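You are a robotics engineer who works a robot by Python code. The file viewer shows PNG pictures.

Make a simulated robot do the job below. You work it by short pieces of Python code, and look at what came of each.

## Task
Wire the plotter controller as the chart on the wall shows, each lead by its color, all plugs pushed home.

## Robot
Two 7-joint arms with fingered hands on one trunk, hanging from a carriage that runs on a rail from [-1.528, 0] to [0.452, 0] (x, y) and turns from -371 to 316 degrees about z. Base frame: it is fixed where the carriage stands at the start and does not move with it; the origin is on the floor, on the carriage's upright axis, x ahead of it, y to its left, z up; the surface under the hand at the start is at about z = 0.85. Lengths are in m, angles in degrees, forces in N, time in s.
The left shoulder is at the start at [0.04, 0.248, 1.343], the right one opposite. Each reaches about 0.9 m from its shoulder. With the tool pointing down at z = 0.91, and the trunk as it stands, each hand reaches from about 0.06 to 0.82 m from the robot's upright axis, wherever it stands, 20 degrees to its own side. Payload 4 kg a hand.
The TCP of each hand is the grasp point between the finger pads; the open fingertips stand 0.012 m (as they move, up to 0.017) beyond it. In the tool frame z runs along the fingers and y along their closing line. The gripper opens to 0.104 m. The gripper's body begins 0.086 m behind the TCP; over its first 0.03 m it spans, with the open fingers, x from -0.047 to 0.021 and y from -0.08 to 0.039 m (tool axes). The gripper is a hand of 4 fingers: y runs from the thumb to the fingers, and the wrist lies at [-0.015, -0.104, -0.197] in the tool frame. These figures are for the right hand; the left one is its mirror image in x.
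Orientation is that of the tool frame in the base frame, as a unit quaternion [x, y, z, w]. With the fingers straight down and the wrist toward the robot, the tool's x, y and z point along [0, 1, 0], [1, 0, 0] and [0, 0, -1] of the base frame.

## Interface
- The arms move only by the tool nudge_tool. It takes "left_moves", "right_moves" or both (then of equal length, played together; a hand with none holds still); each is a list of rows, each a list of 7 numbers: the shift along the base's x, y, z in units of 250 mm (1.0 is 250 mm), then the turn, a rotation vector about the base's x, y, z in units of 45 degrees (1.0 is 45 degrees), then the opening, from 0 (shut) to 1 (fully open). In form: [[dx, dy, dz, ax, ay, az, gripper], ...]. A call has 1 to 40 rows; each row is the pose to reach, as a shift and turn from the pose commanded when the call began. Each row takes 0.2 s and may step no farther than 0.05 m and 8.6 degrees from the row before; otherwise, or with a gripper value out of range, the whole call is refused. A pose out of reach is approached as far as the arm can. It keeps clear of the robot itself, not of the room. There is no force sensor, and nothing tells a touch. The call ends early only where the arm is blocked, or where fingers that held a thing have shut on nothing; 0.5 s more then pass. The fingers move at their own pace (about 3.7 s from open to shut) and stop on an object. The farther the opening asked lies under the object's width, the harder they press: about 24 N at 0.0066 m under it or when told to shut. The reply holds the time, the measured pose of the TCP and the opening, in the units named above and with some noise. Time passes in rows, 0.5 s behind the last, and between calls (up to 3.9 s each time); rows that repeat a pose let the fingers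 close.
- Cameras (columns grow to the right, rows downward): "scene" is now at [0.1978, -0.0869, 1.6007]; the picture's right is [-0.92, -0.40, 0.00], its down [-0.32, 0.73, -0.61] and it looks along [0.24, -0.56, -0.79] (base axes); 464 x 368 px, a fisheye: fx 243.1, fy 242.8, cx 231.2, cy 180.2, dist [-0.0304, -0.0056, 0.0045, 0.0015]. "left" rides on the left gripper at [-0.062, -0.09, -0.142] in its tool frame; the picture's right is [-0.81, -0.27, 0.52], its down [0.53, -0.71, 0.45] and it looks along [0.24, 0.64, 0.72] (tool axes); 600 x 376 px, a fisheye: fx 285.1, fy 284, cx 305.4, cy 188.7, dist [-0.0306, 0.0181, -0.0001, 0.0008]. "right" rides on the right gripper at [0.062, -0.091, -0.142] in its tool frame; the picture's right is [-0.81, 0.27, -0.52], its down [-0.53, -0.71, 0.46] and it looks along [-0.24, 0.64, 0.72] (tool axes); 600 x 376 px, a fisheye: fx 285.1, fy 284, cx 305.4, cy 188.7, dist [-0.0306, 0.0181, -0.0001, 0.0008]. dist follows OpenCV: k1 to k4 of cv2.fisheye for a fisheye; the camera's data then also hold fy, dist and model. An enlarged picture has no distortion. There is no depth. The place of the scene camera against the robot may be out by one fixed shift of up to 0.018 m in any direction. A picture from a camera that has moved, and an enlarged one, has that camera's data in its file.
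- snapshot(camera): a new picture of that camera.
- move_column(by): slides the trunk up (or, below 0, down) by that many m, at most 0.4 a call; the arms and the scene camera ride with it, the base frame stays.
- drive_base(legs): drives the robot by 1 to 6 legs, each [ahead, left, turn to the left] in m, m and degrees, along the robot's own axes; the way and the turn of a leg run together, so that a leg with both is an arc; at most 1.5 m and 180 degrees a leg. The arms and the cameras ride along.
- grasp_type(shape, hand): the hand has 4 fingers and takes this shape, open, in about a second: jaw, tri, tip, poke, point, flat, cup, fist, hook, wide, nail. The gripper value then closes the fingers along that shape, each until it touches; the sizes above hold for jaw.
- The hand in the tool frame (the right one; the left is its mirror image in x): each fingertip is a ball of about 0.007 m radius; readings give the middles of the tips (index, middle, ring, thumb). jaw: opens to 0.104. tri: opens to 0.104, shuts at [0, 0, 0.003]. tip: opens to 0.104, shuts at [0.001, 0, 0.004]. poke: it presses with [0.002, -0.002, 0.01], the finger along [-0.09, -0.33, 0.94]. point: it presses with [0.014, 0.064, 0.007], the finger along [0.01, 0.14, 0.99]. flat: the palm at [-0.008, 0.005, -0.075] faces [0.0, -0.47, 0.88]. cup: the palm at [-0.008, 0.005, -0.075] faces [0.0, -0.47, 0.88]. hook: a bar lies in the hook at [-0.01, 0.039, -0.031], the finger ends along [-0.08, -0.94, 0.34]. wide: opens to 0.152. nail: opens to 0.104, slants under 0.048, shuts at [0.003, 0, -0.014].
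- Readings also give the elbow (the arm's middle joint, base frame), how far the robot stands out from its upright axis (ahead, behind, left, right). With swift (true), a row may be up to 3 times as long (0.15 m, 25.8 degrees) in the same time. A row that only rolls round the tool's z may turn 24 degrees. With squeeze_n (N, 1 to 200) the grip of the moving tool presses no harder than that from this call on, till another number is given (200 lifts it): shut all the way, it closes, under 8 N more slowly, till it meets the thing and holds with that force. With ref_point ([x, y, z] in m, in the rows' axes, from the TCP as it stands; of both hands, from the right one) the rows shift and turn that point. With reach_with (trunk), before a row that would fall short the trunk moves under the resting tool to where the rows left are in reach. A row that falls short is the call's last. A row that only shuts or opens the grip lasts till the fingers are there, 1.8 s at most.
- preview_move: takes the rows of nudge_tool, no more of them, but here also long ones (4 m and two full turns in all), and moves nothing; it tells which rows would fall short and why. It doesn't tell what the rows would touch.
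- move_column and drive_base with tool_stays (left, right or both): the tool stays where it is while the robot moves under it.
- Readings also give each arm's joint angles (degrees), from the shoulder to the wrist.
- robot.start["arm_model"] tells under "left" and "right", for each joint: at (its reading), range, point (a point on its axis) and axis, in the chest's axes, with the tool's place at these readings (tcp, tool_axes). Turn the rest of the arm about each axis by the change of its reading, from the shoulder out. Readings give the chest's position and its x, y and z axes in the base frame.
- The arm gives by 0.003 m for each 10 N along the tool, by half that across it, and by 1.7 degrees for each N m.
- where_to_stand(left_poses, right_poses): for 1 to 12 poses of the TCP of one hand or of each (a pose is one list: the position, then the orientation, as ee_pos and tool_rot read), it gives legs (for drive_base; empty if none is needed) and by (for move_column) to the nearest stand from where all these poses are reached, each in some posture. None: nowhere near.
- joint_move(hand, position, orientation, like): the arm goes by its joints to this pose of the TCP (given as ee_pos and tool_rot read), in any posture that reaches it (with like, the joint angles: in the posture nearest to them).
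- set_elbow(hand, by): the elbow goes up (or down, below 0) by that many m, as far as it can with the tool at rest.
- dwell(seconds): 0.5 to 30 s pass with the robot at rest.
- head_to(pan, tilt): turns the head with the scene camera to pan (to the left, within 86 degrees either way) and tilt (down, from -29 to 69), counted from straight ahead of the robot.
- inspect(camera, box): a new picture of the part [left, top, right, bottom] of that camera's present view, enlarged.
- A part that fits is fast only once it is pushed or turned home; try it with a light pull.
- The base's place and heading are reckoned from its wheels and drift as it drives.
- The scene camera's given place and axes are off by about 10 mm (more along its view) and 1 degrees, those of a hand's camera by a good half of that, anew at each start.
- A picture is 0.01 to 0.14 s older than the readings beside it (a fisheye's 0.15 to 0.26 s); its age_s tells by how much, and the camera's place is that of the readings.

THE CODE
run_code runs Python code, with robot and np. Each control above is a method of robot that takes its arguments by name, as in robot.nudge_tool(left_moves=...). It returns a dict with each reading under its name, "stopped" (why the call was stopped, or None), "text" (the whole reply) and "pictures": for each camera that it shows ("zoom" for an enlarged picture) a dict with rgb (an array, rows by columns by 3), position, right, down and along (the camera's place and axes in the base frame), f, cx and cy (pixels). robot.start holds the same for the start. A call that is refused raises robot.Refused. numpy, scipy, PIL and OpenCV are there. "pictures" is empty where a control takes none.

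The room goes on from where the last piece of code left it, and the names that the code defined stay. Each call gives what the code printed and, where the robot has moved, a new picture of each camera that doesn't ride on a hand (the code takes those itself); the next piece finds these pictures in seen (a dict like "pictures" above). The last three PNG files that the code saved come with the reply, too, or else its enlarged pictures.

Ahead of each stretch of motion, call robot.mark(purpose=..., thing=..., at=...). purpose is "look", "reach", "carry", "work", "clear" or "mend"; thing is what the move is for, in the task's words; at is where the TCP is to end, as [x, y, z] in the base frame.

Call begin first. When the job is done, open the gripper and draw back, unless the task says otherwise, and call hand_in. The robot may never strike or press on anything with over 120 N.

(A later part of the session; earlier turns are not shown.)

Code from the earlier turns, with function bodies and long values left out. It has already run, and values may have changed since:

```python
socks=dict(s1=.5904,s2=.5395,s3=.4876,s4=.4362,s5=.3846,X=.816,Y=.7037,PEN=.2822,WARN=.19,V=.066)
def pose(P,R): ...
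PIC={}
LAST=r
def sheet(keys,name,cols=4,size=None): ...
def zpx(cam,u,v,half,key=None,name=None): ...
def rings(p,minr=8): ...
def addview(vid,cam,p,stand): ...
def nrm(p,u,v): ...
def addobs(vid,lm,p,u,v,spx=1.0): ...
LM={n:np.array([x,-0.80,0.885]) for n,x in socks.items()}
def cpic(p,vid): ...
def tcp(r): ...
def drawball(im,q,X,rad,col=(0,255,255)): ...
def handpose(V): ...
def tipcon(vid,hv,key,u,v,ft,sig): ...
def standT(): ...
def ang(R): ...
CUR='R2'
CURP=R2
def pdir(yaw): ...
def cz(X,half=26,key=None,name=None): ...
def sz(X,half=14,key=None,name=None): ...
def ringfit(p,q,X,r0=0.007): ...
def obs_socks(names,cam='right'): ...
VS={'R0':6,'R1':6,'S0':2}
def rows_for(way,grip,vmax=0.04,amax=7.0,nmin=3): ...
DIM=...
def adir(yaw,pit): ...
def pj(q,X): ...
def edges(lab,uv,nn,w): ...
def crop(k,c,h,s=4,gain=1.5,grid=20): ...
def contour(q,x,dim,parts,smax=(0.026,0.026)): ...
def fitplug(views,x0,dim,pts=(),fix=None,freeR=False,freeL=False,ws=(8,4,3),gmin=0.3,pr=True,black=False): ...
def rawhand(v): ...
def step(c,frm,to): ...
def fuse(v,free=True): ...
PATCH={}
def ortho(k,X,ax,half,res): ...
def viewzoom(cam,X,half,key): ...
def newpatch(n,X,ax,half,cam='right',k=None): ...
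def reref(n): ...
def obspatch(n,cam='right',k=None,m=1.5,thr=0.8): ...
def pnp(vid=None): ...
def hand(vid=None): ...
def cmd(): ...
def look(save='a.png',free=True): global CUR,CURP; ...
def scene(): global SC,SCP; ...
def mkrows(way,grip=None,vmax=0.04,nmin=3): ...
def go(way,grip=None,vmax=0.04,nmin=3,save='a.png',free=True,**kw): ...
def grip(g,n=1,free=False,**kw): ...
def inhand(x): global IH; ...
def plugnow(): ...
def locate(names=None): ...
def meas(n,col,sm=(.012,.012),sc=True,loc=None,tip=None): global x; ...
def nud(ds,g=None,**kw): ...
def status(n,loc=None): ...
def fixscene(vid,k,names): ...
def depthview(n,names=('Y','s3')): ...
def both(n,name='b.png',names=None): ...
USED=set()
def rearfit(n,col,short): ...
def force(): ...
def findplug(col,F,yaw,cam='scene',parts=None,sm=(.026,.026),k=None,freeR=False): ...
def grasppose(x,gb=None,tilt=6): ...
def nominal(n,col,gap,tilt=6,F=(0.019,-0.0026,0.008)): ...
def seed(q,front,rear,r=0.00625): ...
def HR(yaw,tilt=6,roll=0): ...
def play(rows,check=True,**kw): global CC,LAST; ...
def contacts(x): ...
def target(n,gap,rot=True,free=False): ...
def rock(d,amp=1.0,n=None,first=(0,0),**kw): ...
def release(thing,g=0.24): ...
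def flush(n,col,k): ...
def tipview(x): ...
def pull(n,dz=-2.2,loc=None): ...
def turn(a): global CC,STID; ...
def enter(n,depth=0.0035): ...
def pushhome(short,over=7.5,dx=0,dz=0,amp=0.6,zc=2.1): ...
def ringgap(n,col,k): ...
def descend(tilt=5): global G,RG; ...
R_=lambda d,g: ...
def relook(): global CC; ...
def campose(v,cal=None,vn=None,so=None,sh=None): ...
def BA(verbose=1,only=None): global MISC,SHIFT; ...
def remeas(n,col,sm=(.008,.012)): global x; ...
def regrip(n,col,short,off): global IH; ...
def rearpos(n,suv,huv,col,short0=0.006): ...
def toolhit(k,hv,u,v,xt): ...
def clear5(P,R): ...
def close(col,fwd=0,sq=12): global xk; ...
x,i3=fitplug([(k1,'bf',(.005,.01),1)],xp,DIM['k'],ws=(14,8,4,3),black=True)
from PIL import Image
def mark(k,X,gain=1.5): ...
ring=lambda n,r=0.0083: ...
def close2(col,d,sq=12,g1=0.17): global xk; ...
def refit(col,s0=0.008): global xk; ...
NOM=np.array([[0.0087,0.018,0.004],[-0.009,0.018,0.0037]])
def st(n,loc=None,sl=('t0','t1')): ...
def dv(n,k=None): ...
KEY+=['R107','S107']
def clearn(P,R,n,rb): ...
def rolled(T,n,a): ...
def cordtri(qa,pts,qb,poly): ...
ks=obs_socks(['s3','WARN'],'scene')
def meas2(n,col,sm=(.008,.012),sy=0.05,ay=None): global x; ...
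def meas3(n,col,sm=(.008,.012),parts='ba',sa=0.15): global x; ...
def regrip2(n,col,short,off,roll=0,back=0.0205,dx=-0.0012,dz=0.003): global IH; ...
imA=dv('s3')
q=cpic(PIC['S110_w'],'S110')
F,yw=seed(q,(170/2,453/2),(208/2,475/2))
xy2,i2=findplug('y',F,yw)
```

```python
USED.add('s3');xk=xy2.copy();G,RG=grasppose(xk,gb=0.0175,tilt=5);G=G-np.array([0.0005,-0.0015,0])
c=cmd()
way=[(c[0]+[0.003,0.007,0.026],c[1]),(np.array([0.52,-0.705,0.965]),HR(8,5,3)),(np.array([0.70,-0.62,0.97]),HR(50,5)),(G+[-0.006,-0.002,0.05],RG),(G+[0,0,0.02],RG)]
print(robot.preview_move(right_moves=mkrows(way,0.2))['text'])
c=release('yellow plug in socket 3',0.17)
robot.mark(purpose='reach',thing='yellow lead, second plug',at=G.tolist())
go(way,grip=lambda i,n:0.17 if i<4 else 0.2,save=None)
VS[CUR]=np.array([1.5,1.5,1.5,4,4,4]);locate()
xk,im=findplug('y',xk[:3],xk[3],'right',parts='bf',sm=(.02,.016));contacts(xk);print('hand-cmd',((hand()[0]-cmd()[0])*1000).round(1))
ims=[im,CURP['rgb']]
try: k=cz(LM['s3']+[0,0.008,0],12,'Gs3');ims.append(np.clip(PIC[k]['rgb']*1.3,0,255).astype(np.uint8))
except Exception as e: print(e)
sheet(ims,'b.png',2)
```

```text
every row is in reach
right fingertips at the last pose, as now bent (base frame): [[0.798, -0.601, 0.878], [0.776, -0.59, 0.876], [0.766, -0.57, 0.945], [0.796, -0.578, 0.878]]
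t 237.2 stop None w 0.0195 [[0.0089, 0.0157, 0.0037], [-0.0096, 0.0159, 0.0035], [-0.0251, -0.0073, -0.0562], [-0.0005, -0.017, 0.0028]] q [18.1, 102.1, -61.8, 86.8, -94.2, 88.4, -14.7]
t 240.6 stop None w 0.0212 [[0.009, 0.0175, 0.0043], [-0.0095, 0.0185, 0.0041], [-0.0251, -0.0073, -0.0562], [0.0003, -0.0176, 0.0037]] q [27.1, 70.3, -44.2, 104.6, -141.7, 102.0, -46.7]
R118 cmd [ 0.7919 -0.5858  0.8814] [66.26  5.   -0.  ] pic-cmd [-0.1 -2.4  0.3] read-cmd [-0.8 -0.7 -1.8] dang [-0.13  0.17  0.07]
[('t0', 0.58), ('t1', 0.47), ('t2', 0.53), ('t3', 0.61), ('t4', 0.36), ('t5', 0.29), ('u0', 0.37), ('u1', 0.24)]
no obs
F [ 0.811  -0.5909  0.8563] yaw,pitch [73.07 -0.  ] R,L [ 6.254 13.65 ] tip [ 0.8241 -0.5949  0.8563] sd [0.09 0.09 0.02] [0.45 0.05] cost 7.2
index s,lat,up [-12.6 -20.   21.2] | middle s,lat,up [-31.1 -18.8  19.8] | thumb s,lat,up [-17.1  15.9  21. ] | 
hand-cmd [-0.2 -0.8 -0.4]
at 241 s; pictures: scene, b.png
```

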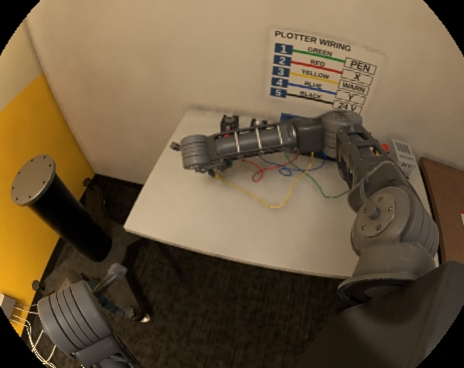

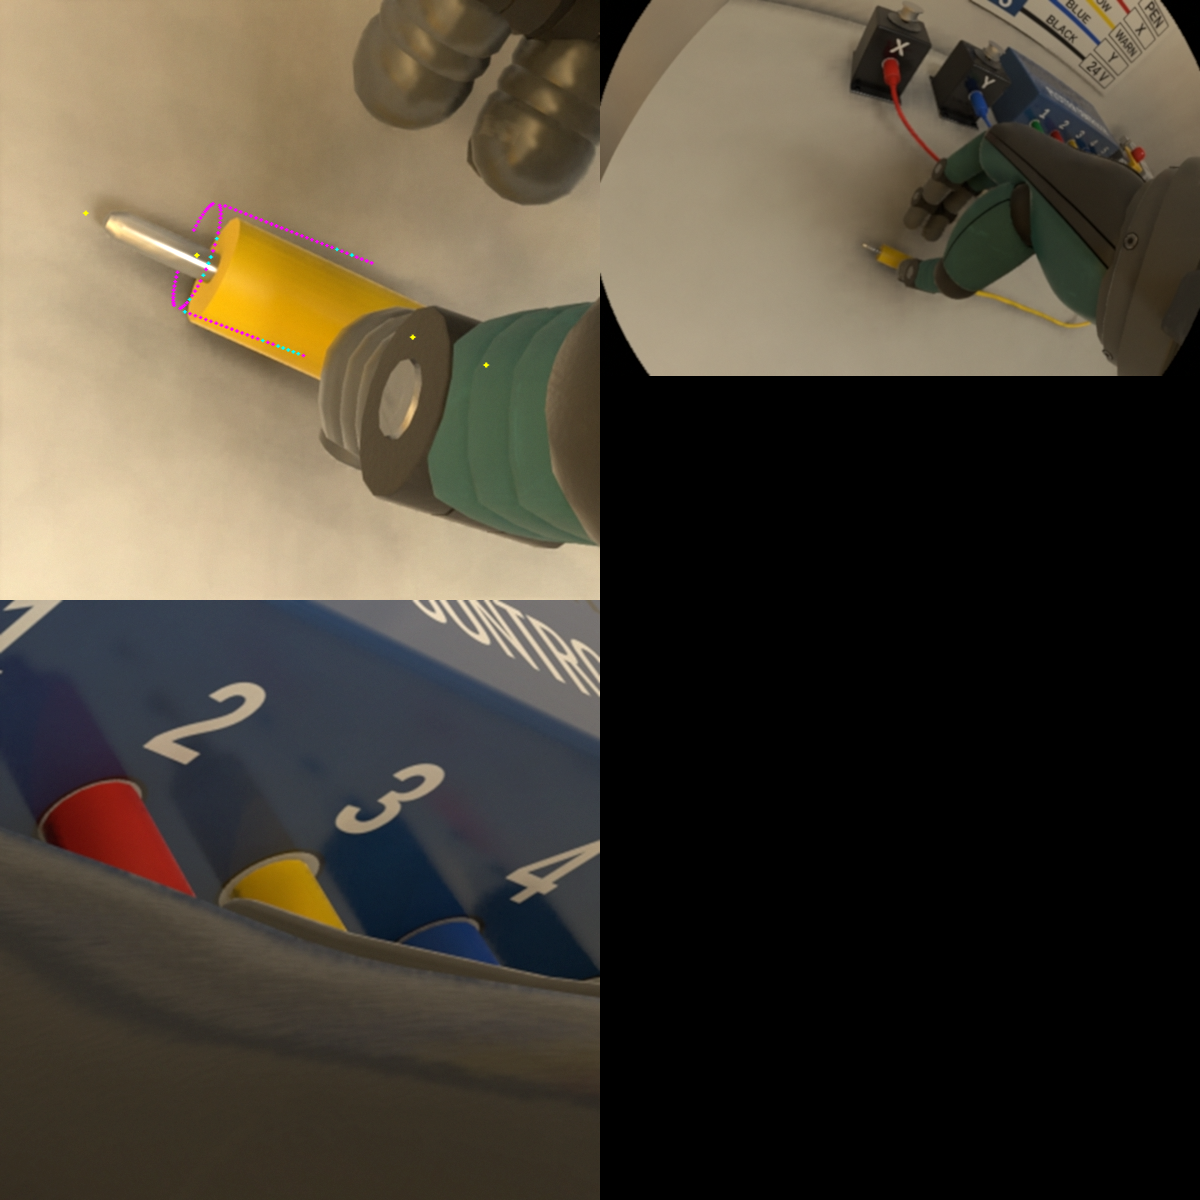

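```python
k='R118_f';F,yw=seed(cpic(PIC[k],CUR),(214,269),(415,360));xk,im=findplug('y',F,yw,'right',parts='bf',sm=(.02,.014),k=k);contacts(xk)
G,RG=grasppose(xk,gb=0.0175,tilt=4.5);off=hand()[0]-cmd()[0];off[2]=0;G=G-off;G[2]=0.8608;print(G-cmd()[0],ang(RG));sheet([im],'b.png',1)
```

```text
F [ 0.809  -0.5894  0.8563] yaw,pitch [68.75 -0.  ] R,L [ 6.249 13.65 ] tip [ 0.8218 -0.5944  0.8563] sd [0.02 0.03 0.01] [0.16 0.05] cost 1.0
index s,lat,up [ -8.7 -21.6  21.2] | middle s,lat,up [-27.2 -21.7  19.8] | thumb s,lat,up [-15.8  13.9  21. ] | 
[ 0.0007  0.0026 -0.0206] [66.75  4.5   0.  ]
at 241 s; pictures: b.png
```

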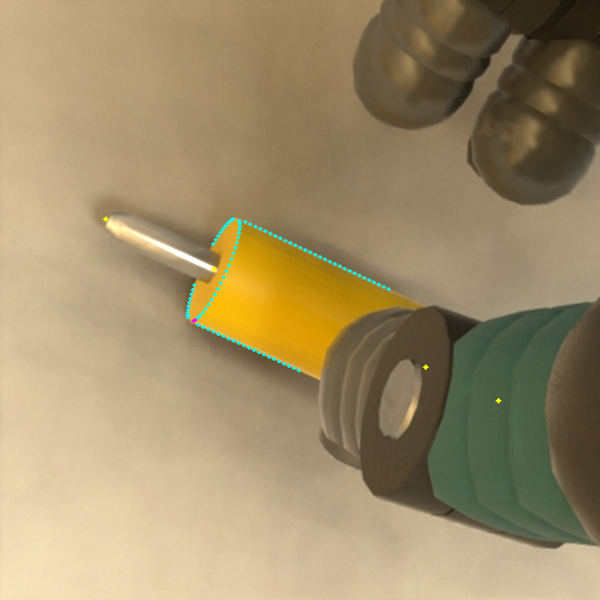

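```python
G=G+0.0007*pdir(68)
go([(G,RG)],vmax=0.012,free=False,save=None)
xk,im=findplug('y',xk[:3],xk[3],'right',parts='bf',sm=(.012,.012));contacts(xk);force()
P,R=hand();s_=[(P+R@NOM[i]-xk[:3])@adir(*xk[3:5]) for i in (0,1)];print(s_)
if s_[1]>-0.0275 and s_[0]<-0.007 and abs(xk[3]-68.7)<1.5:
    play([[0,0,0,0,0,0,0]],False,squeeze_n=14);look(None,False);im2=refit('y',0.0085);sheet([im,im2],'b.png',2)
else: sheet([im],'b.png',1)
```

```text
t 241.8 stop None w 0.0213 [[0.009, 0.0175, 0.0043], [-0.0091, 0.0174, 0.0028], [-0.0251, -0.0073, -0.0562], [0.0003, -0.0176, 0.0037]] q [26.7, 68.6, -45.4, 102.5, -143.0, 100.6, -47.1]
R119 cmd [ 0.7932 -0.5835  0.8608] [66.75  4.5   0.  ] pic-cmd [ 0.3 -2.8  2.3] read-cmd [-1.  -3.7  0.7] dang [-0.07 -0.03  0.15]
F [ 0.8077 -0.5924  0.8563] yaw,pitch [68.76  0.01] R,L [ 6.267 13.65 ] tip [ 0.8204 -0.5973  0.8563] sd [0.03 0.03 0.02] [0.23 0.05] cost 4.1
index s,lat,up [ -7.2 -18.    2.5] | middle s,lat,up [-25.3 -17.2   2.5] | thumb s,lat,up [-14.6  17.4   2.3] | 
gauge N (x,y) 0 -5
[np.float64(-0.007507408394137244), np.float64(-0.02516536012616563)]
t 243.3 stop None w 0.0093 [[0.0084, 0.01, 0.0042], [-0.0094, 0.0112, 0.0035], [-0.0246, -0.0069, -0.0612], [0.0002, -0.0114, 0.0014]] q [26.7, 68.6, -45.4, 102.5, -143.0, 100.6, -47.1]
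R120 cmd [ 0.7932 -0.5835  0.8608] [66.75  4.5   0.  ] pic-cmd [ 1.1 -2.7  1.1] read-cmd [-0.5 -3.2  0.5] dang [-0.05  0.04  0.06]
F [ 0.808  -0.5909  0.8563] yaw,pitch [71.02  0.02] R,L [ 6.256 13.65 ] tip [ 0.821  -0.5953  0.8563] sd [0.03 0.03 0.02] [0.28 0.05] cost 7.9
F [ 0.808  -0.5909  0.8563] yaw,pitch [71.02  0.02] R,L [ 6.256 13.65 ] tip [ 0.821  -0.5953  0.8563] sd [0.03 0.03 0.02] [0.28 0.05] cost 7.9
F [ 0.8109 -0.5919  0.8563] yaw,pitch [70.79 -0.  ] R,L [ 6.252 13.65 ] tip [ 0.8238 -0.5964  0.8563] sd [0.07 0.06 0.02] [0.48 0.05] cost 6.0
index s,lat,up [ -7.2 -11.2   1.8] | middle s,lat,up [-25.1 -11.    1.1] | thumb s,lat,up [-14.   10.8   3.9] | 
in hand F [ 0.0146 -0.0017  0.0064] axis [ 0.994  -0.0755  0.0787]
at 243 s; pictures: scene, b.png
```

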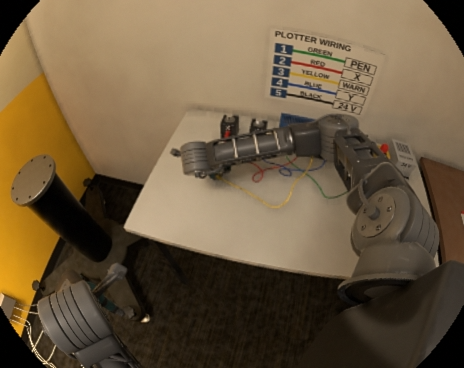

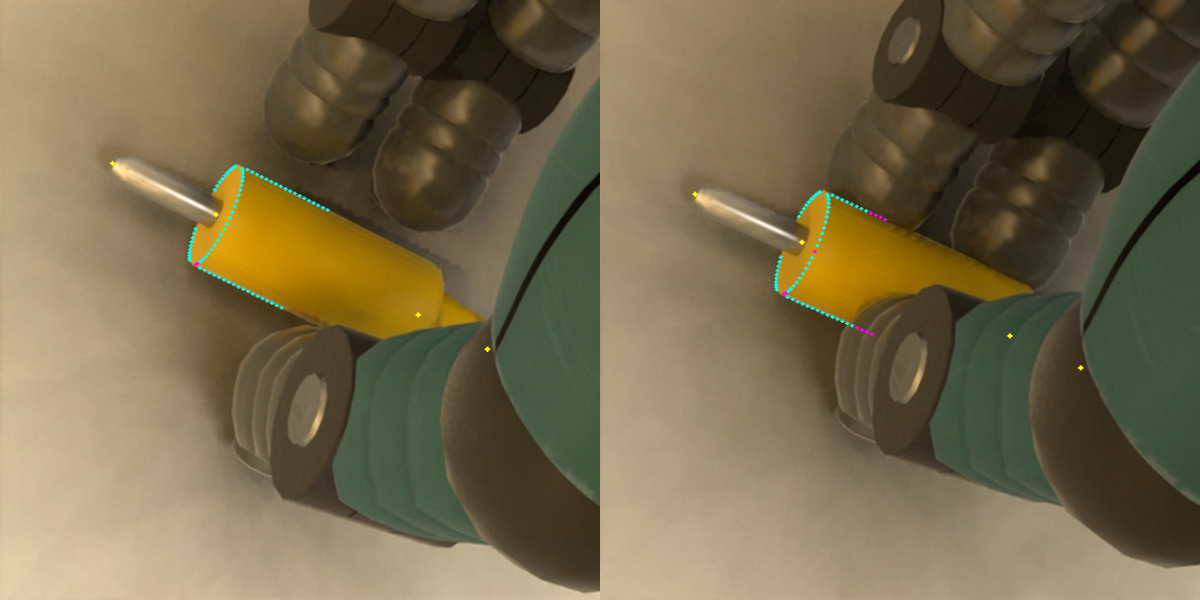

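```python
robot.mark(purpose='carry',thing='yellow plug to WARN socket',at=(LM['WARN']+[0,0.04,0.005]).tolist())
c=cmd()
go([(c[0]+[-0.002,0.001,0.025],c[1]),(np.array([0.73,-0.545,0.99]),HR(54,5)),(np.array([0.59,-0.53,1.06]),HR(32,5)),(np.array([0.45,-0.575,1.06]),HR(10,5))],save=None)
VS[CUR]=np.array([1.5,1.5,1.5,4,4,4]);locate();imsF=[]
for n in('s3','s2','s4','s5'):
    try: k=cz(LM[n]+[0,0.008,0],16,'G'+n);imsF.append(np.clip(PIC[k]['rgb']*1.3,0,255).astype(np.uint8))
    except Exception as e: print(n,e)
assert LAST['right_grip_width']>0.005
turn(-19)
ks=obs_socks(['V','WARN'],'scene');ks+=obs_socks(['V','WARN'])
print([obspatch(n) for n in PATCH]);print([obspatch(n,'scene') for n in PATCH])
k=sz(np.array([0.3,-0.62,0.88]),70,'w');Image.fromarray(PIC[k]['rgb']).resize((928,928),Image.LANCZOS).save('c.png')
sheet([mark(k_,ring(k_.split('_')[1])) for k_ in ks]+imsF,'b.png',4,450)
```

```text
Traceback (most recent call last):
  File "code172", line 3, in <module>
    go([(c[0]+[-0.002,0.001,0.025],c[1]),(np.array([0.73,-0.545,0.99]),HR(54,5)),(np.array([0.59,-0.53,1.06]),HR(32,5)),(np.array([0.45,-0.575,1.06]),HR(10,5))],save=None)
    ~~^^^^^^^^^^^^^^^^^^^^^^^^^^^^^^^^^^^^^^^^^^^^^^^^^^^^^^^^^^^^^^^^^^^^^^^^^^^^^^^^^^^^^^^^^^^^^^^^^^^^^^^^^^^^^^^^^^^^^^^^^^^^^^^^^^^^^^^^^^^^^^^^^^^^^^^^^^^^^^^^^^^^^
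  File "code32", line 45, in go
    r=play(mkrows(way,grip,vmax,nmin),**kw);look(save,free);return r
  File "code53", line 6, in play
    if 'every row is in reach' not in t: raise RuntimeError('PREVIEW '+t)
                                         ^^^^^^^^^^^^^^^^^^^^^^^^^^^^^^^^
RuntimeError: PREVIEW right hand would fall short: row 6, 7, 8, 9, 10, 11, 12, 13, 14 (row 6: joint 6 at its end (1 is at the shoulder); short by 0.016 m and 2.0 degrees; another posture of the arm reaches the last pose; with reach_with the robot looks for a place from which the rows are in reach)
right fingertips at the last pose, as now bent (base frame): [[0.442, -0.587, 1.057], [0.438, -0.57, 1.056], [0.452, -0.546, 1.119], [0.461, -0.575, 1.058]]
at 243 s; pictures: scene
```

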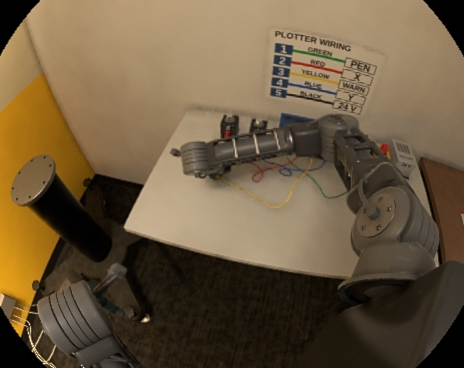

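```python
c=cmd();cands={}
for z1,z2,r in((0.95,0.99,0),(0.96,1.0,-8),(0.97,1.03,-12),(0.98,1.04,-18)):
    way=[(c[0]+[-0.002,0.001,0.022],c[1]),(np.array([0.73,-0.56,z1]),HR(54,5,r)),(np.array([0.59,-0.55,z2]),HR(32,5,r)),(np.array([0.44,-0.585,1.05]),HR(10,5,r/2))]
    cands[(z1,r)]=way;print(z1,z2,r,robot.preview_move(right_moves=mkrows(way))['text'][:170])
```

```text
0.95 0.99 0 every row is in reach
right fingertips at the last pose, as now bent (base frame): [[0.432, -0.597, 1.047], [0.428, -0.58, 1.046], [0.442, -0.556, 1.109], [0.451, -0.585,
0.96 1.0 -8 every row is in reach
right fingertips at the last pose, as now bent (base frame): [[0.432, -0.597, 1.046], [0.428, -0.58, 1.046], [0.438, -0.557, 1.109], [0.451, -0.585,
0.97 1.03 -12 every row is in reach
right fingertips at the last pose, as now bent (base frame): [[0.432, -0.597, 1.046], [0.428, -0.58, 1.045], [0.436, -0.557, 1.109], [0.451, -0.585,
0.98 1.04 -18 every row is in reach
right fingertips at the last pose, as now bent (base frame): [[0.433, -0.597, 1.045], [0.429, -0.58, 1.045], [0.433, -0.557, 1.109], [0.451, -0.585,
at 243 s; pictures: scene
```

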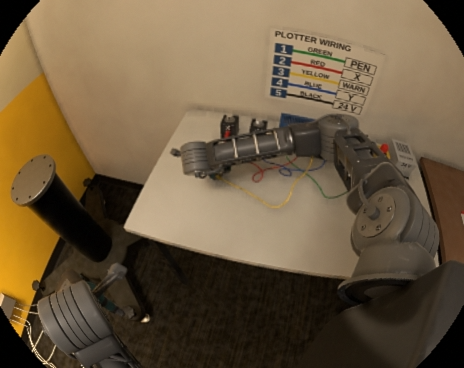

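```python
go(cands[(0.96,-8)],save=None)
VS[CUR]=np.array([1.5,1.5,1.5,4,4,4]);locate();imsF=[]
for n in('s3','s2','s4','s5'):
    try: k=cz(LM[n]+[0,0.008,0],16,'G'+n);imsF.append(np.clip(PIC[k]['rgb']*1.3,0,255).astype(np.uint8))
    except Exception as e: print(n,e)
assert LAST['right_grip_width']>0.005
turn(-19)
ks=obs_socks(['V','WARN'],'scene');ks+=obs_socks(['V','WARN'])
print([obspatch(n) for n in PATCH]);print([obspatch(n,'scene') for n in PATCH])
k=sz(np.array([0.3,-0.62,0.88]),70,'w');Image.fromarray(PIC[k]['rgb']).resize((928,928),Image.LANCZOS).save('c.png')
sheet([mark(k_,ring(k_.split('_')[1])) for k_ in ks]+imsF,'b.png',4,450)
```

```text
t 246.7 stop None w 0.0094 [[0.0084, 0.01, 0.0042], [-0.0094, 0.0112, 0.0035], [-0.0244, -0.0038, -0.0659], [0.0002, -0.0114, 0.0014]] q [46.2, 144.1, -72.1, 138.6, -90.3, 87.2, -17.5]
R121 cmd [ 0.44  -0.585  1.05 ] [10.  5. -4.] pic-cmd [ 0.4 -1.7  0.9] read-cmd [-1.  -2.  -0.8] dang [-0.16  0.22  0.03]
[('t0', 0.98, [0.4, 1.3, 0.0]), ('t1', 0.97, [0.5, 1.2, 0.0]), ('t2', 0.97, [0.5, 1.2, 0.0]), ('t3', 0.98, [0.6, 1.1, 0.0]), ('t4', 0.98, [0.7, 1.1, 0.0]), ('t5', 0.98, [0.8, 1.1, 0.0]), ('u0', 0.98, [2.2, 1.2, 0.0]), ('u1', 0.98, [2.4, 1.2, 0.0])]
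pnp R121 [-0.04  0.06 -0.04] [-0.05 -0.57  0.5 ] chi2 1.6 n 8
stopped None
time_s 248.5
right_ee_pos [0.2503, -0.5535, 1.051]
right_grip_width 0.0094
robot x, y, heading [0.4435, -0.0013, -28.9]
chest position [0.4453, 0.0001, 1.2529]
R122 cmd [ 0.2511 -0.5521  1.05  ] [-8.86  5.   -4.  ] pic-cmd [ 0.9 -0.9 -0.1] read-cmd [-1.5 -0.9  1. ] dang [-0.18  0.29 -0.05]
S122_V off mm [1.31 0.   1.81] px [-1.1 -2.5] r 6.47 inl 0.24
S122_WARN off mm [-0.45  0.    0.  ] px [ 0.9 -0.1] r 8.07 inl 0.86
R122_V off mm [ 0.29  0.   -1.16] px [-0.3  6.5] r 8.27 inl 1.0
R122_WARN off mm [ 0.73  0.   -0.85] px [-1.9  7.3] r 8.34 inl 1.0
[None, None, None, None, None, None, ('u0', 0.99, [1.3, 0.5, 0.0]), ('u1', 1.0, [1.4, 0.5, 0.0])]
[('t0', 0.97, [-0.2, -0.5, 0.0]), ('t1', 0.96, [-0.3, -0.5, 0.0]), ('t2', 0.96, [-0.2, -0.5, 0.0]), ('t3', 0.96, [-0.2, -0.4, 0.0]), ('t4', 0.97, [-0.1, -0.4, 0.0]), ('t5', 0.97, [-0.0, -0.4, 0.0]), ('u0', 0.11), ('u1', 0.12)]
at 249 s; pictures: scene, a.png, c.png, b.png
```

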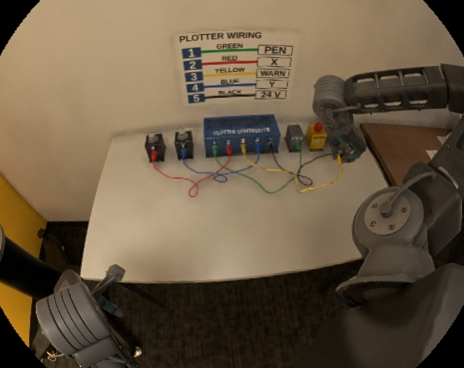

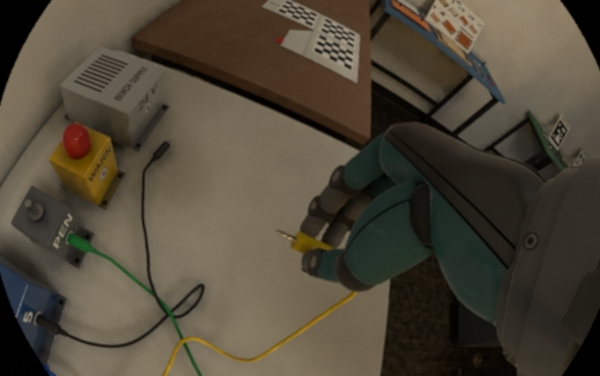

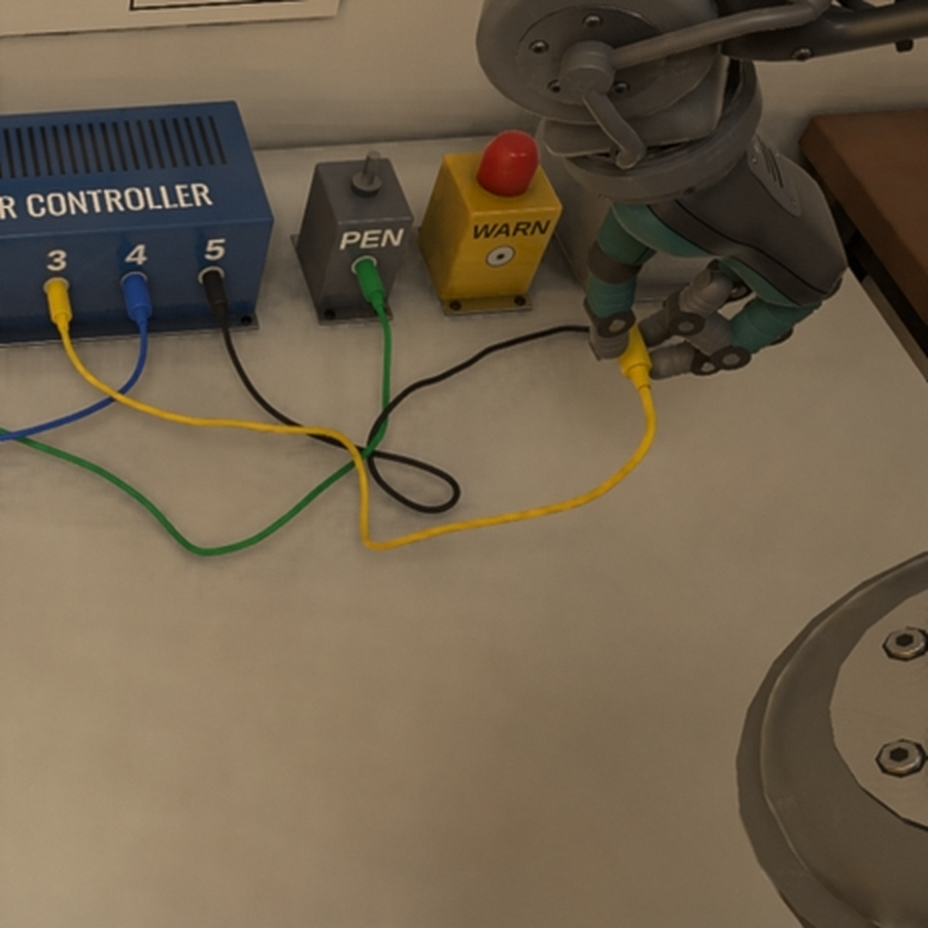

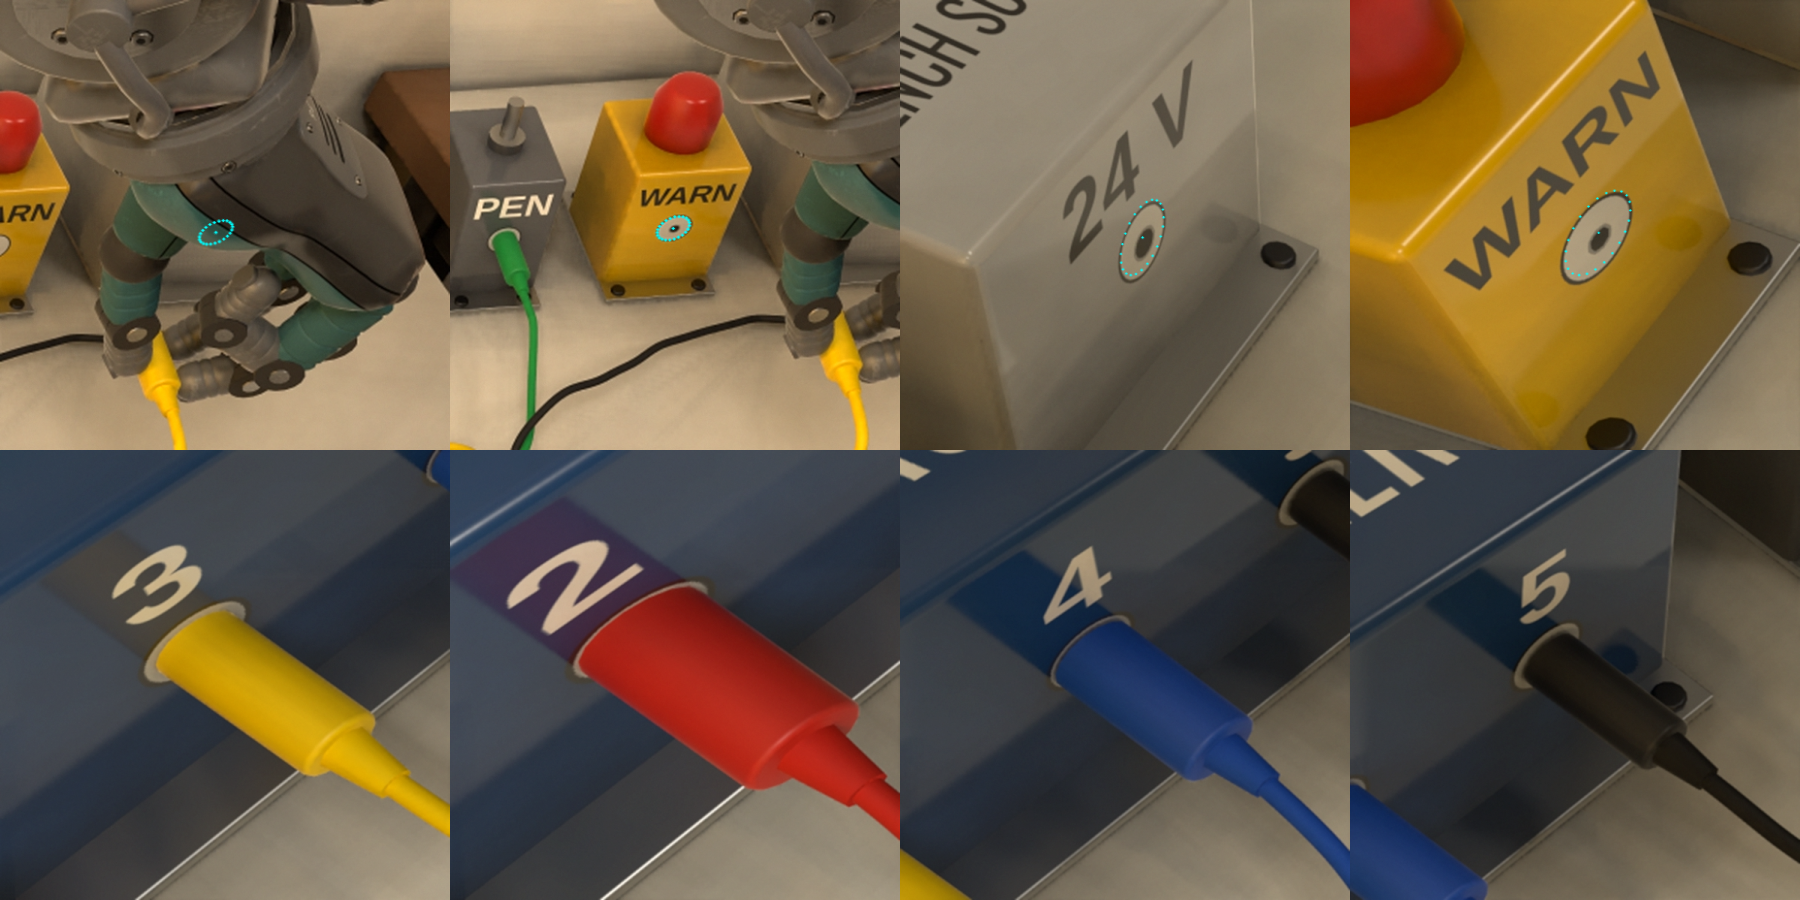

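```python
old={n:LM[n].copy() for n in socks}
KEY+=['R122','S122','R121','R75'];BA(1,KEY)
print({n:((LM[n]-old[n])*1000).round(2).tolist() for n in socks})
k=cz(LM['PEN']+[0,0.008,0],16,'GPEN');imP=np.clip(PIC[k]['rgb']*1.3,0,255).astype(np.uint8)
xp=plugnow();k1=cz(xp[:3],30,'p');k2=sz(xp[:3]+[0,0.02,0],14);xa,i3=fitplug([(k1,'bf',(.008,.012),1)],xp,DIM['y']);print(xp)
xb,i3=fitplug([(k1,'bf',(.008,.012),1),(k2,'re',None,2)],xa[:5],DIM['y']);inhand(0.5*(xa+xb));contacts(0.5*(xa+xb));sheet(i3+[imP],'c.png',3)
assert np.linalg.norm(xb[:3]-xp[:3])<0.003
T=target('WARN',0.013,free=True);print(T[0],ang(T[1]))
go([(T[0]+[0.012,0.055,0.085],T[1]),(T[0]+[0,0.006,0.024],T[1]),T])
VS[CUR]=np.array([1.5,1.5,1.5,4,4,4]);print([obspatch(m,'scene') for m in PATCH]);ks=obs_socks(['V','WARN'],'scene');VS[SC]=1;pnp(SC)
meas('WARN','y',(.008,.012));contacts(x)
```

```text
chi2 53.9 n 795 263 shift [-0.0056  0.0065  0.    ]
scene [-0.0422 -0.2778  0.2631] [-0.0066  0.0115  0.0078  0.0002]
right [ 0.1438 -0.1333  0.0958] [-0.0067 -0.0033 -0.0053 -0.    ]
stands {0: array([ 0.0001,  0.0007, -0.0004]), 2: array([ 0.0014, -0.0002, -0.0004]), 3: array([-0.0008,  0.0003, -0.0001]), 4: array([0.0012, 0.0004, 0.0021]), 5: array([ 0.0002,  0.0002, -0.0014]), 6: array([-0.0009,  0.0006, -0.    ])}
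table,sockz,y,slope [ 0.8502  0.8902 -0.7751 -0.0028]
{'s1': [0.06, 0.05, 0.1], 's2': [0.08, 0.07, 0.11], 's3': [0.11, 0.09, 0.11], 's4': [0.13, 0.1, 0.11], 's5': [0.16, 0.12, 0.11], 'X': [-0.03, -0.02, 0.1], 'Y': [0.01, 0.02, 0.1], 'PEN': [0.2, 0.16, 0.1], 'WARN': [0.26, 0.2, 0.1], 'V': [0.39, 0.29, 0.12]}
F [ 0.2501 -0.5678  1.0452] yaw,pitch [-5.31  1.62] R,L [ 6.25 13.65] tip [ 0.2489 -0.5813  1.0456] sd [0.3  0.22 0.66] [0.17 0.21] cost 6.5
[ 0.2503 -0.5678  1.0453 -4.3058  0.9833]
F [ 0.2502 -0.5678  1.0452] yaw,pitch [-4.83  1.29] R,L [ 6.258 13.65 ] tip [ 0.249  -0.5814  1.0455] sd [0.06 0.05 0.13] [0.13 0.17] cost 12.3
in hand F [ 0.0146 -0.0016  0.0066] axis [ 0.9956 -0.0627  0.0696]
index s,lat,up [ -7.1 -11.3   1.2] | middle s,lat,up [-24.9 -11.3   0.6] | thumb s,lat,up [-14.1  10.4   4.9] | 
[ 0.191  -0.7326  0.8956] [-4.01  3.75 -3.86]
t 256.2 stop None w 0.0076 [[0.0084, 0.01, 0.0042], [-0.0094, 0.0112, 0.0035], [-0.0244, -0.0038, -0.0659], [-0.001, -0.0113, 0.0027]] q [40.3, 113.2, -87.0, 94.4, -99.4, 69.0, -33.2]
R123 cmd [ 0.191  -0.7326  0.8956] [-4.01  3.75 -3.86] pic-cmd [-0.   0.2  0.1] read-cmd [-1.7 -1.2  0.2] dang [-0.36  0.29 -0.18]
[('t0', 0.97, [0.0, 0.1, 0.0]), ('t1', 0.96, [-0.0, 0.1, 0.0]), ('t2', 0.96, [0.0, 0.1, 0.0]), ('t3', 0.96, [-0.0, 0.1, 0.0]), ('t4', 0.97, [0.0, 0.1, 0.0]), ('t5', 0.97, [-0.1, 0.1, 0.0]), ('u0', 0.88, [-0.0, 0.1, 0.0]), ('u1', 0.96, [-0.0, 0.2, 0.0])]
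S123_V off mm [-0.28  0.   -0.19] px [0.4 0.2] r 8.05 inl 0.83
S123_WARN off mm [ 1.43  0.   -1.41] px [-3.6  2.3] r 6.4 inl 0.35
pnp S123 [-0.01 -0.    0.  ] [-0.04 -0.06 -0.05] chi2 0.2 n 9
[None, None, None, None, None, None, ('u0', 0.98, [0.5, -0.9, -0.0]), ('u1', 0.98, [0.4, -1.0, -0.0])]
pnp R123 [ 0.01 -0.02 -0.08] [-0.61  0.65 -0.03] chi2 0.6 n 2
pred tip-sock [-0.98 13.52  0.08] [-0.41  0.14]
F [ 0.1906 -0.747   0.8896] yaw,pitch [-1.39 -0.83] R,L [ 6.25 13.65] tip [ 0.1903 -0.7607  0.8894] sd [0.32 0.21 0.67] [0.18 0.21] cost 7.0
F [ 0.1907 -0.7471  0.8899] yaw,pitch [-1.64 -0.73] R,L [ 6.242 13.65 ] tip [ 0.1904 -0.7608  0.8897] sd [0.08 0.05 0.16] [0.14 0.18] cost 13.6
meas tip-sock [-1.55 13.53 -0.44]
index s,lat,up [ -6.8 -11.1   1.4] | middle s,lat,up [-24.7 -11.6   0.5] | thumb s,lat,up [-15.5  10.4   3.6] |
at 257 s; pictures: scene, c.png, a.png, b.png
```

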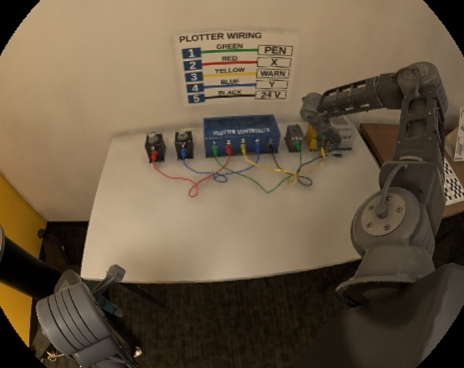

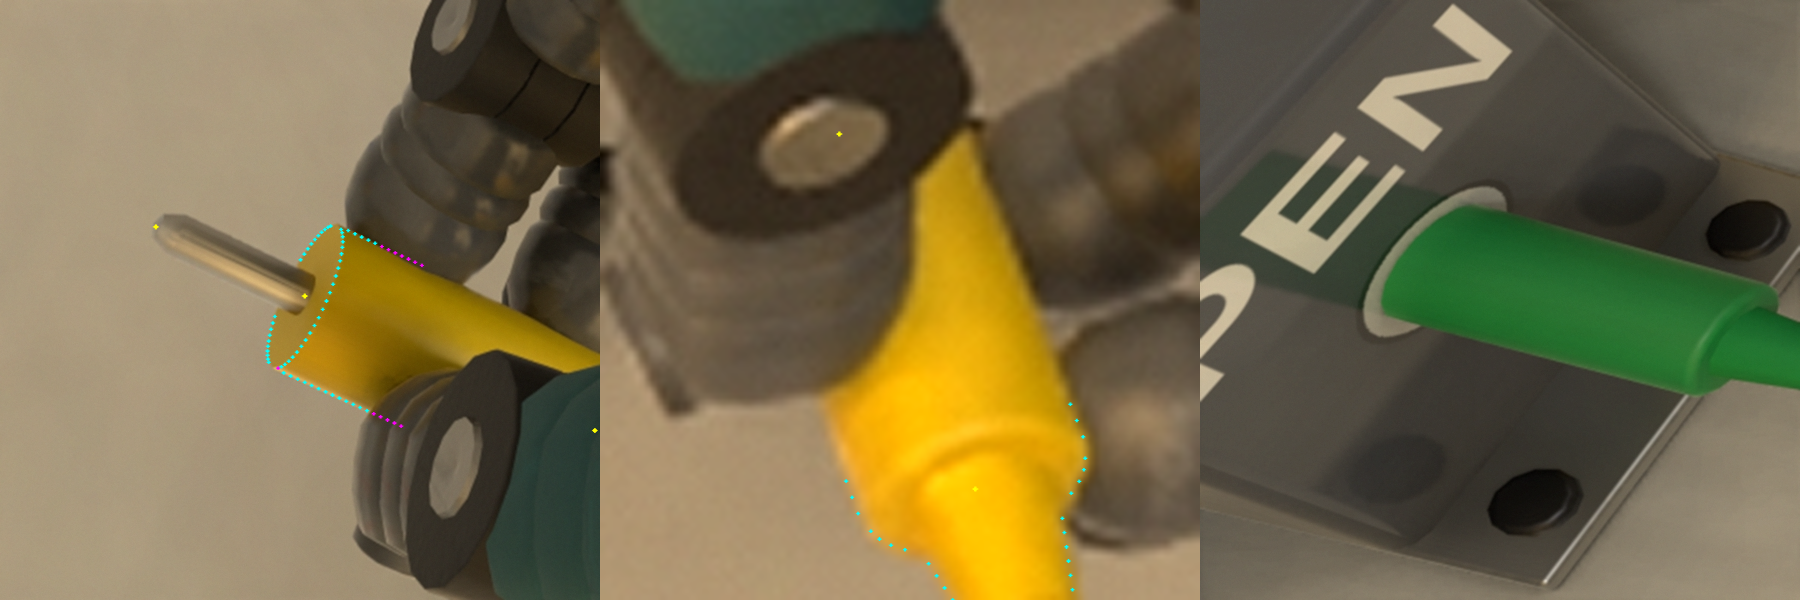

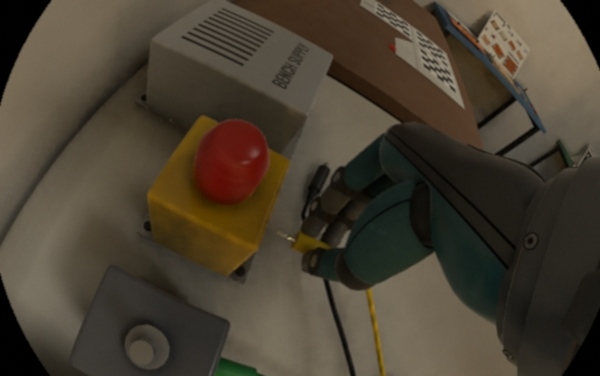

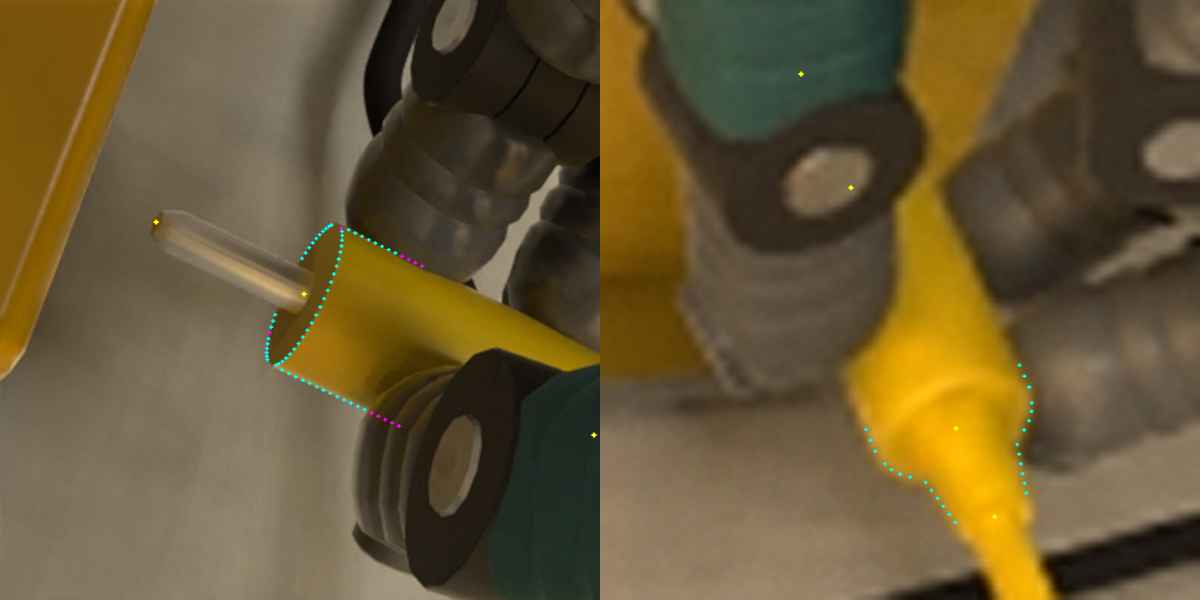

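```python
xp=plugnow();x[:5]=0.7*x[:5]+0.3*xp;inhand(x)
robot.mark(purpose='work',thing='push yellow plug into WARN socket',at=target('WARN',-0.0137)[0].tolist())
enter('WARN',0.002);SL=('t4','t5','u1');st('WARN',['u0','u1'],SL);Image.fromarray(dv('WARN')).save('c.png')
```

```text
in hand F [ 0.0146 -0.0014  0.0068] axis [ 0.9957 -0.0471  0.0792]
t 258.3 stop None w 0.0076 [[0.0084, 0.01, 0.0042], [-0.0094, 0.0112, 0.0035], [-0.0244, -0.0038, -0.0659], [-0.001, -0.0113, 0.0027]] q [42.7, 111.8, -87.7, 91.6, -100.6, 69.6, -35.4]
R124 cmd [ 0.1918 -0.7481  0.8957] [-2.9   4.22 -3.89] pic-cmd [ 0.5  0.1 -0.3] read-cmd [-2.1 -0.8  0. ] dang [-0.34  0.45 -0.15]
[('u0', 0.97, [0.7, -0.2, -0.0]), ('u1', 0.99, [0.3, -0.1, -0.0])]
pnp R124 [ 0.01 -0.07  0.08] [-1.6   0.43 -0.35] chi2 1.5 n 2
[('t4', 0.97, [-0.1, 0.3, 0.0]), ('t5', 0.97, [-0.0, 0.1, 0.0]), ('u1', 0.96, [0.1, 0.1, 0.0])]
pred tip-sock [-1.38 -2.57 -0.45] [-0.15  0.32] hand-cmd [-2.3 -0.  -0.6]
pnp S124 [-0.01 -0.    0.01] [-0.01 -0.02 -0.01] chi2 0.4 n 4
gauge N (x,y) 0 3
at 259 s; pictures: scene, b.png, c.png
```

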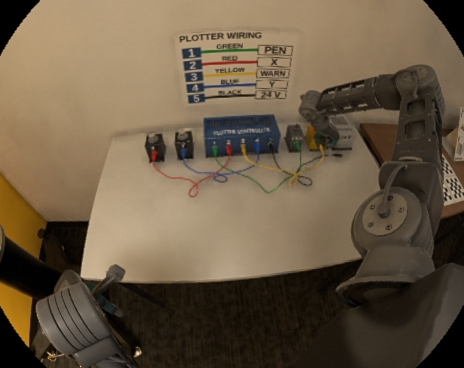

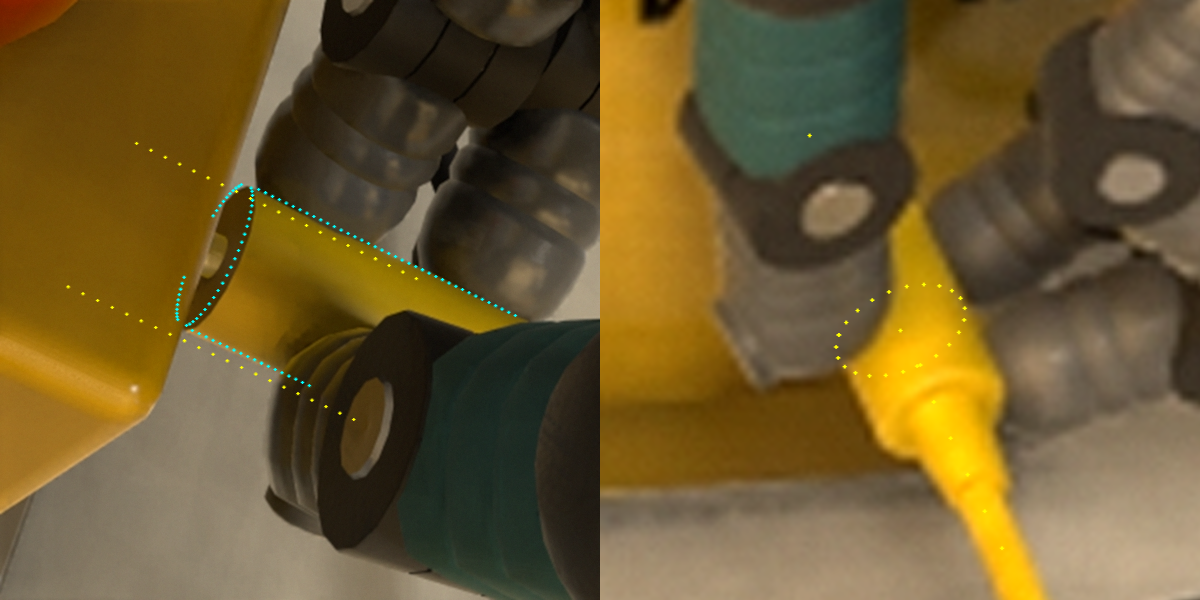

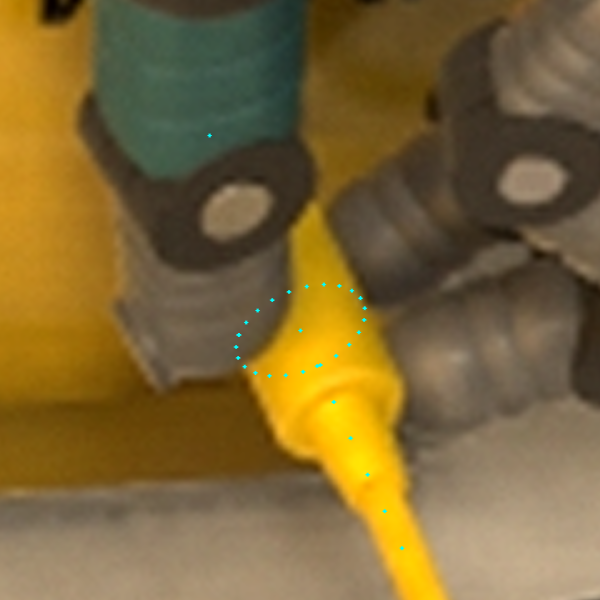

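```python
Q,_=standT()
play([R_((0.1,-0.6,0),0.0),R_((0.3,-2,0.1),0.0),R_((0.3,-4,0.3),0.0),R_((0.3,-6,0.5),0.0),R_((0.3,-7.2,0.6),0.0)],False,squeeze_n=200);look(None,False);st('WARN',['u0','u1'],SL);Image.fromarray(dv('WARN')).save('c.png')
```

```text
t 260.2 stop None w 0.006 [[0.0089, 0.0082, 0.0038], [-0.0122, 0.0112, 0.0029], [-0.0244, -0.0038, -0.0659], [-0.0019, -0.0095, 0.0025]] q [42.7, 111.1, -87.1, 89.9, -100.2, 70.0, -36.5]
R125 cmd [ 0.1921 -0.7553  0.8963] [-2.9   4.22 -3.89] pic-cmd [-0.6 -0.2  2.2] read-cmd [-1.8 -0.4  0.7] dang [-0.34  0.35 -0.14]
[('u0', 0.99, [-0.6, -0.9, 0.0]), ('u1', 0.99, [-0.9, -0.9, 0.0])]
pnp R125 [ 0.01 -0.04 -0.02] [-0.29  0.87 -0.46] chi2 0.4 n 2
[('t4', 0.97, [0.0, 0.3, 0.0]), ('t5', 0.97, [0.0, 0.4, 0.0]), ('u1', 0.96, [0.1, 0.3, 0.0])]
pred tip-sock [-0.23 -9.11  1.67] [-0.25  0.21] hand-cmd [-1.4  0.6  1. ]
pnp S125 [-0.02 -0.01  0.  ] [-0.04 -0.04 -0.02] chi2 0.2 n 4
gauge N (x,y) -3 8
at 260 s; pictures: scene, b.png, c.png
```

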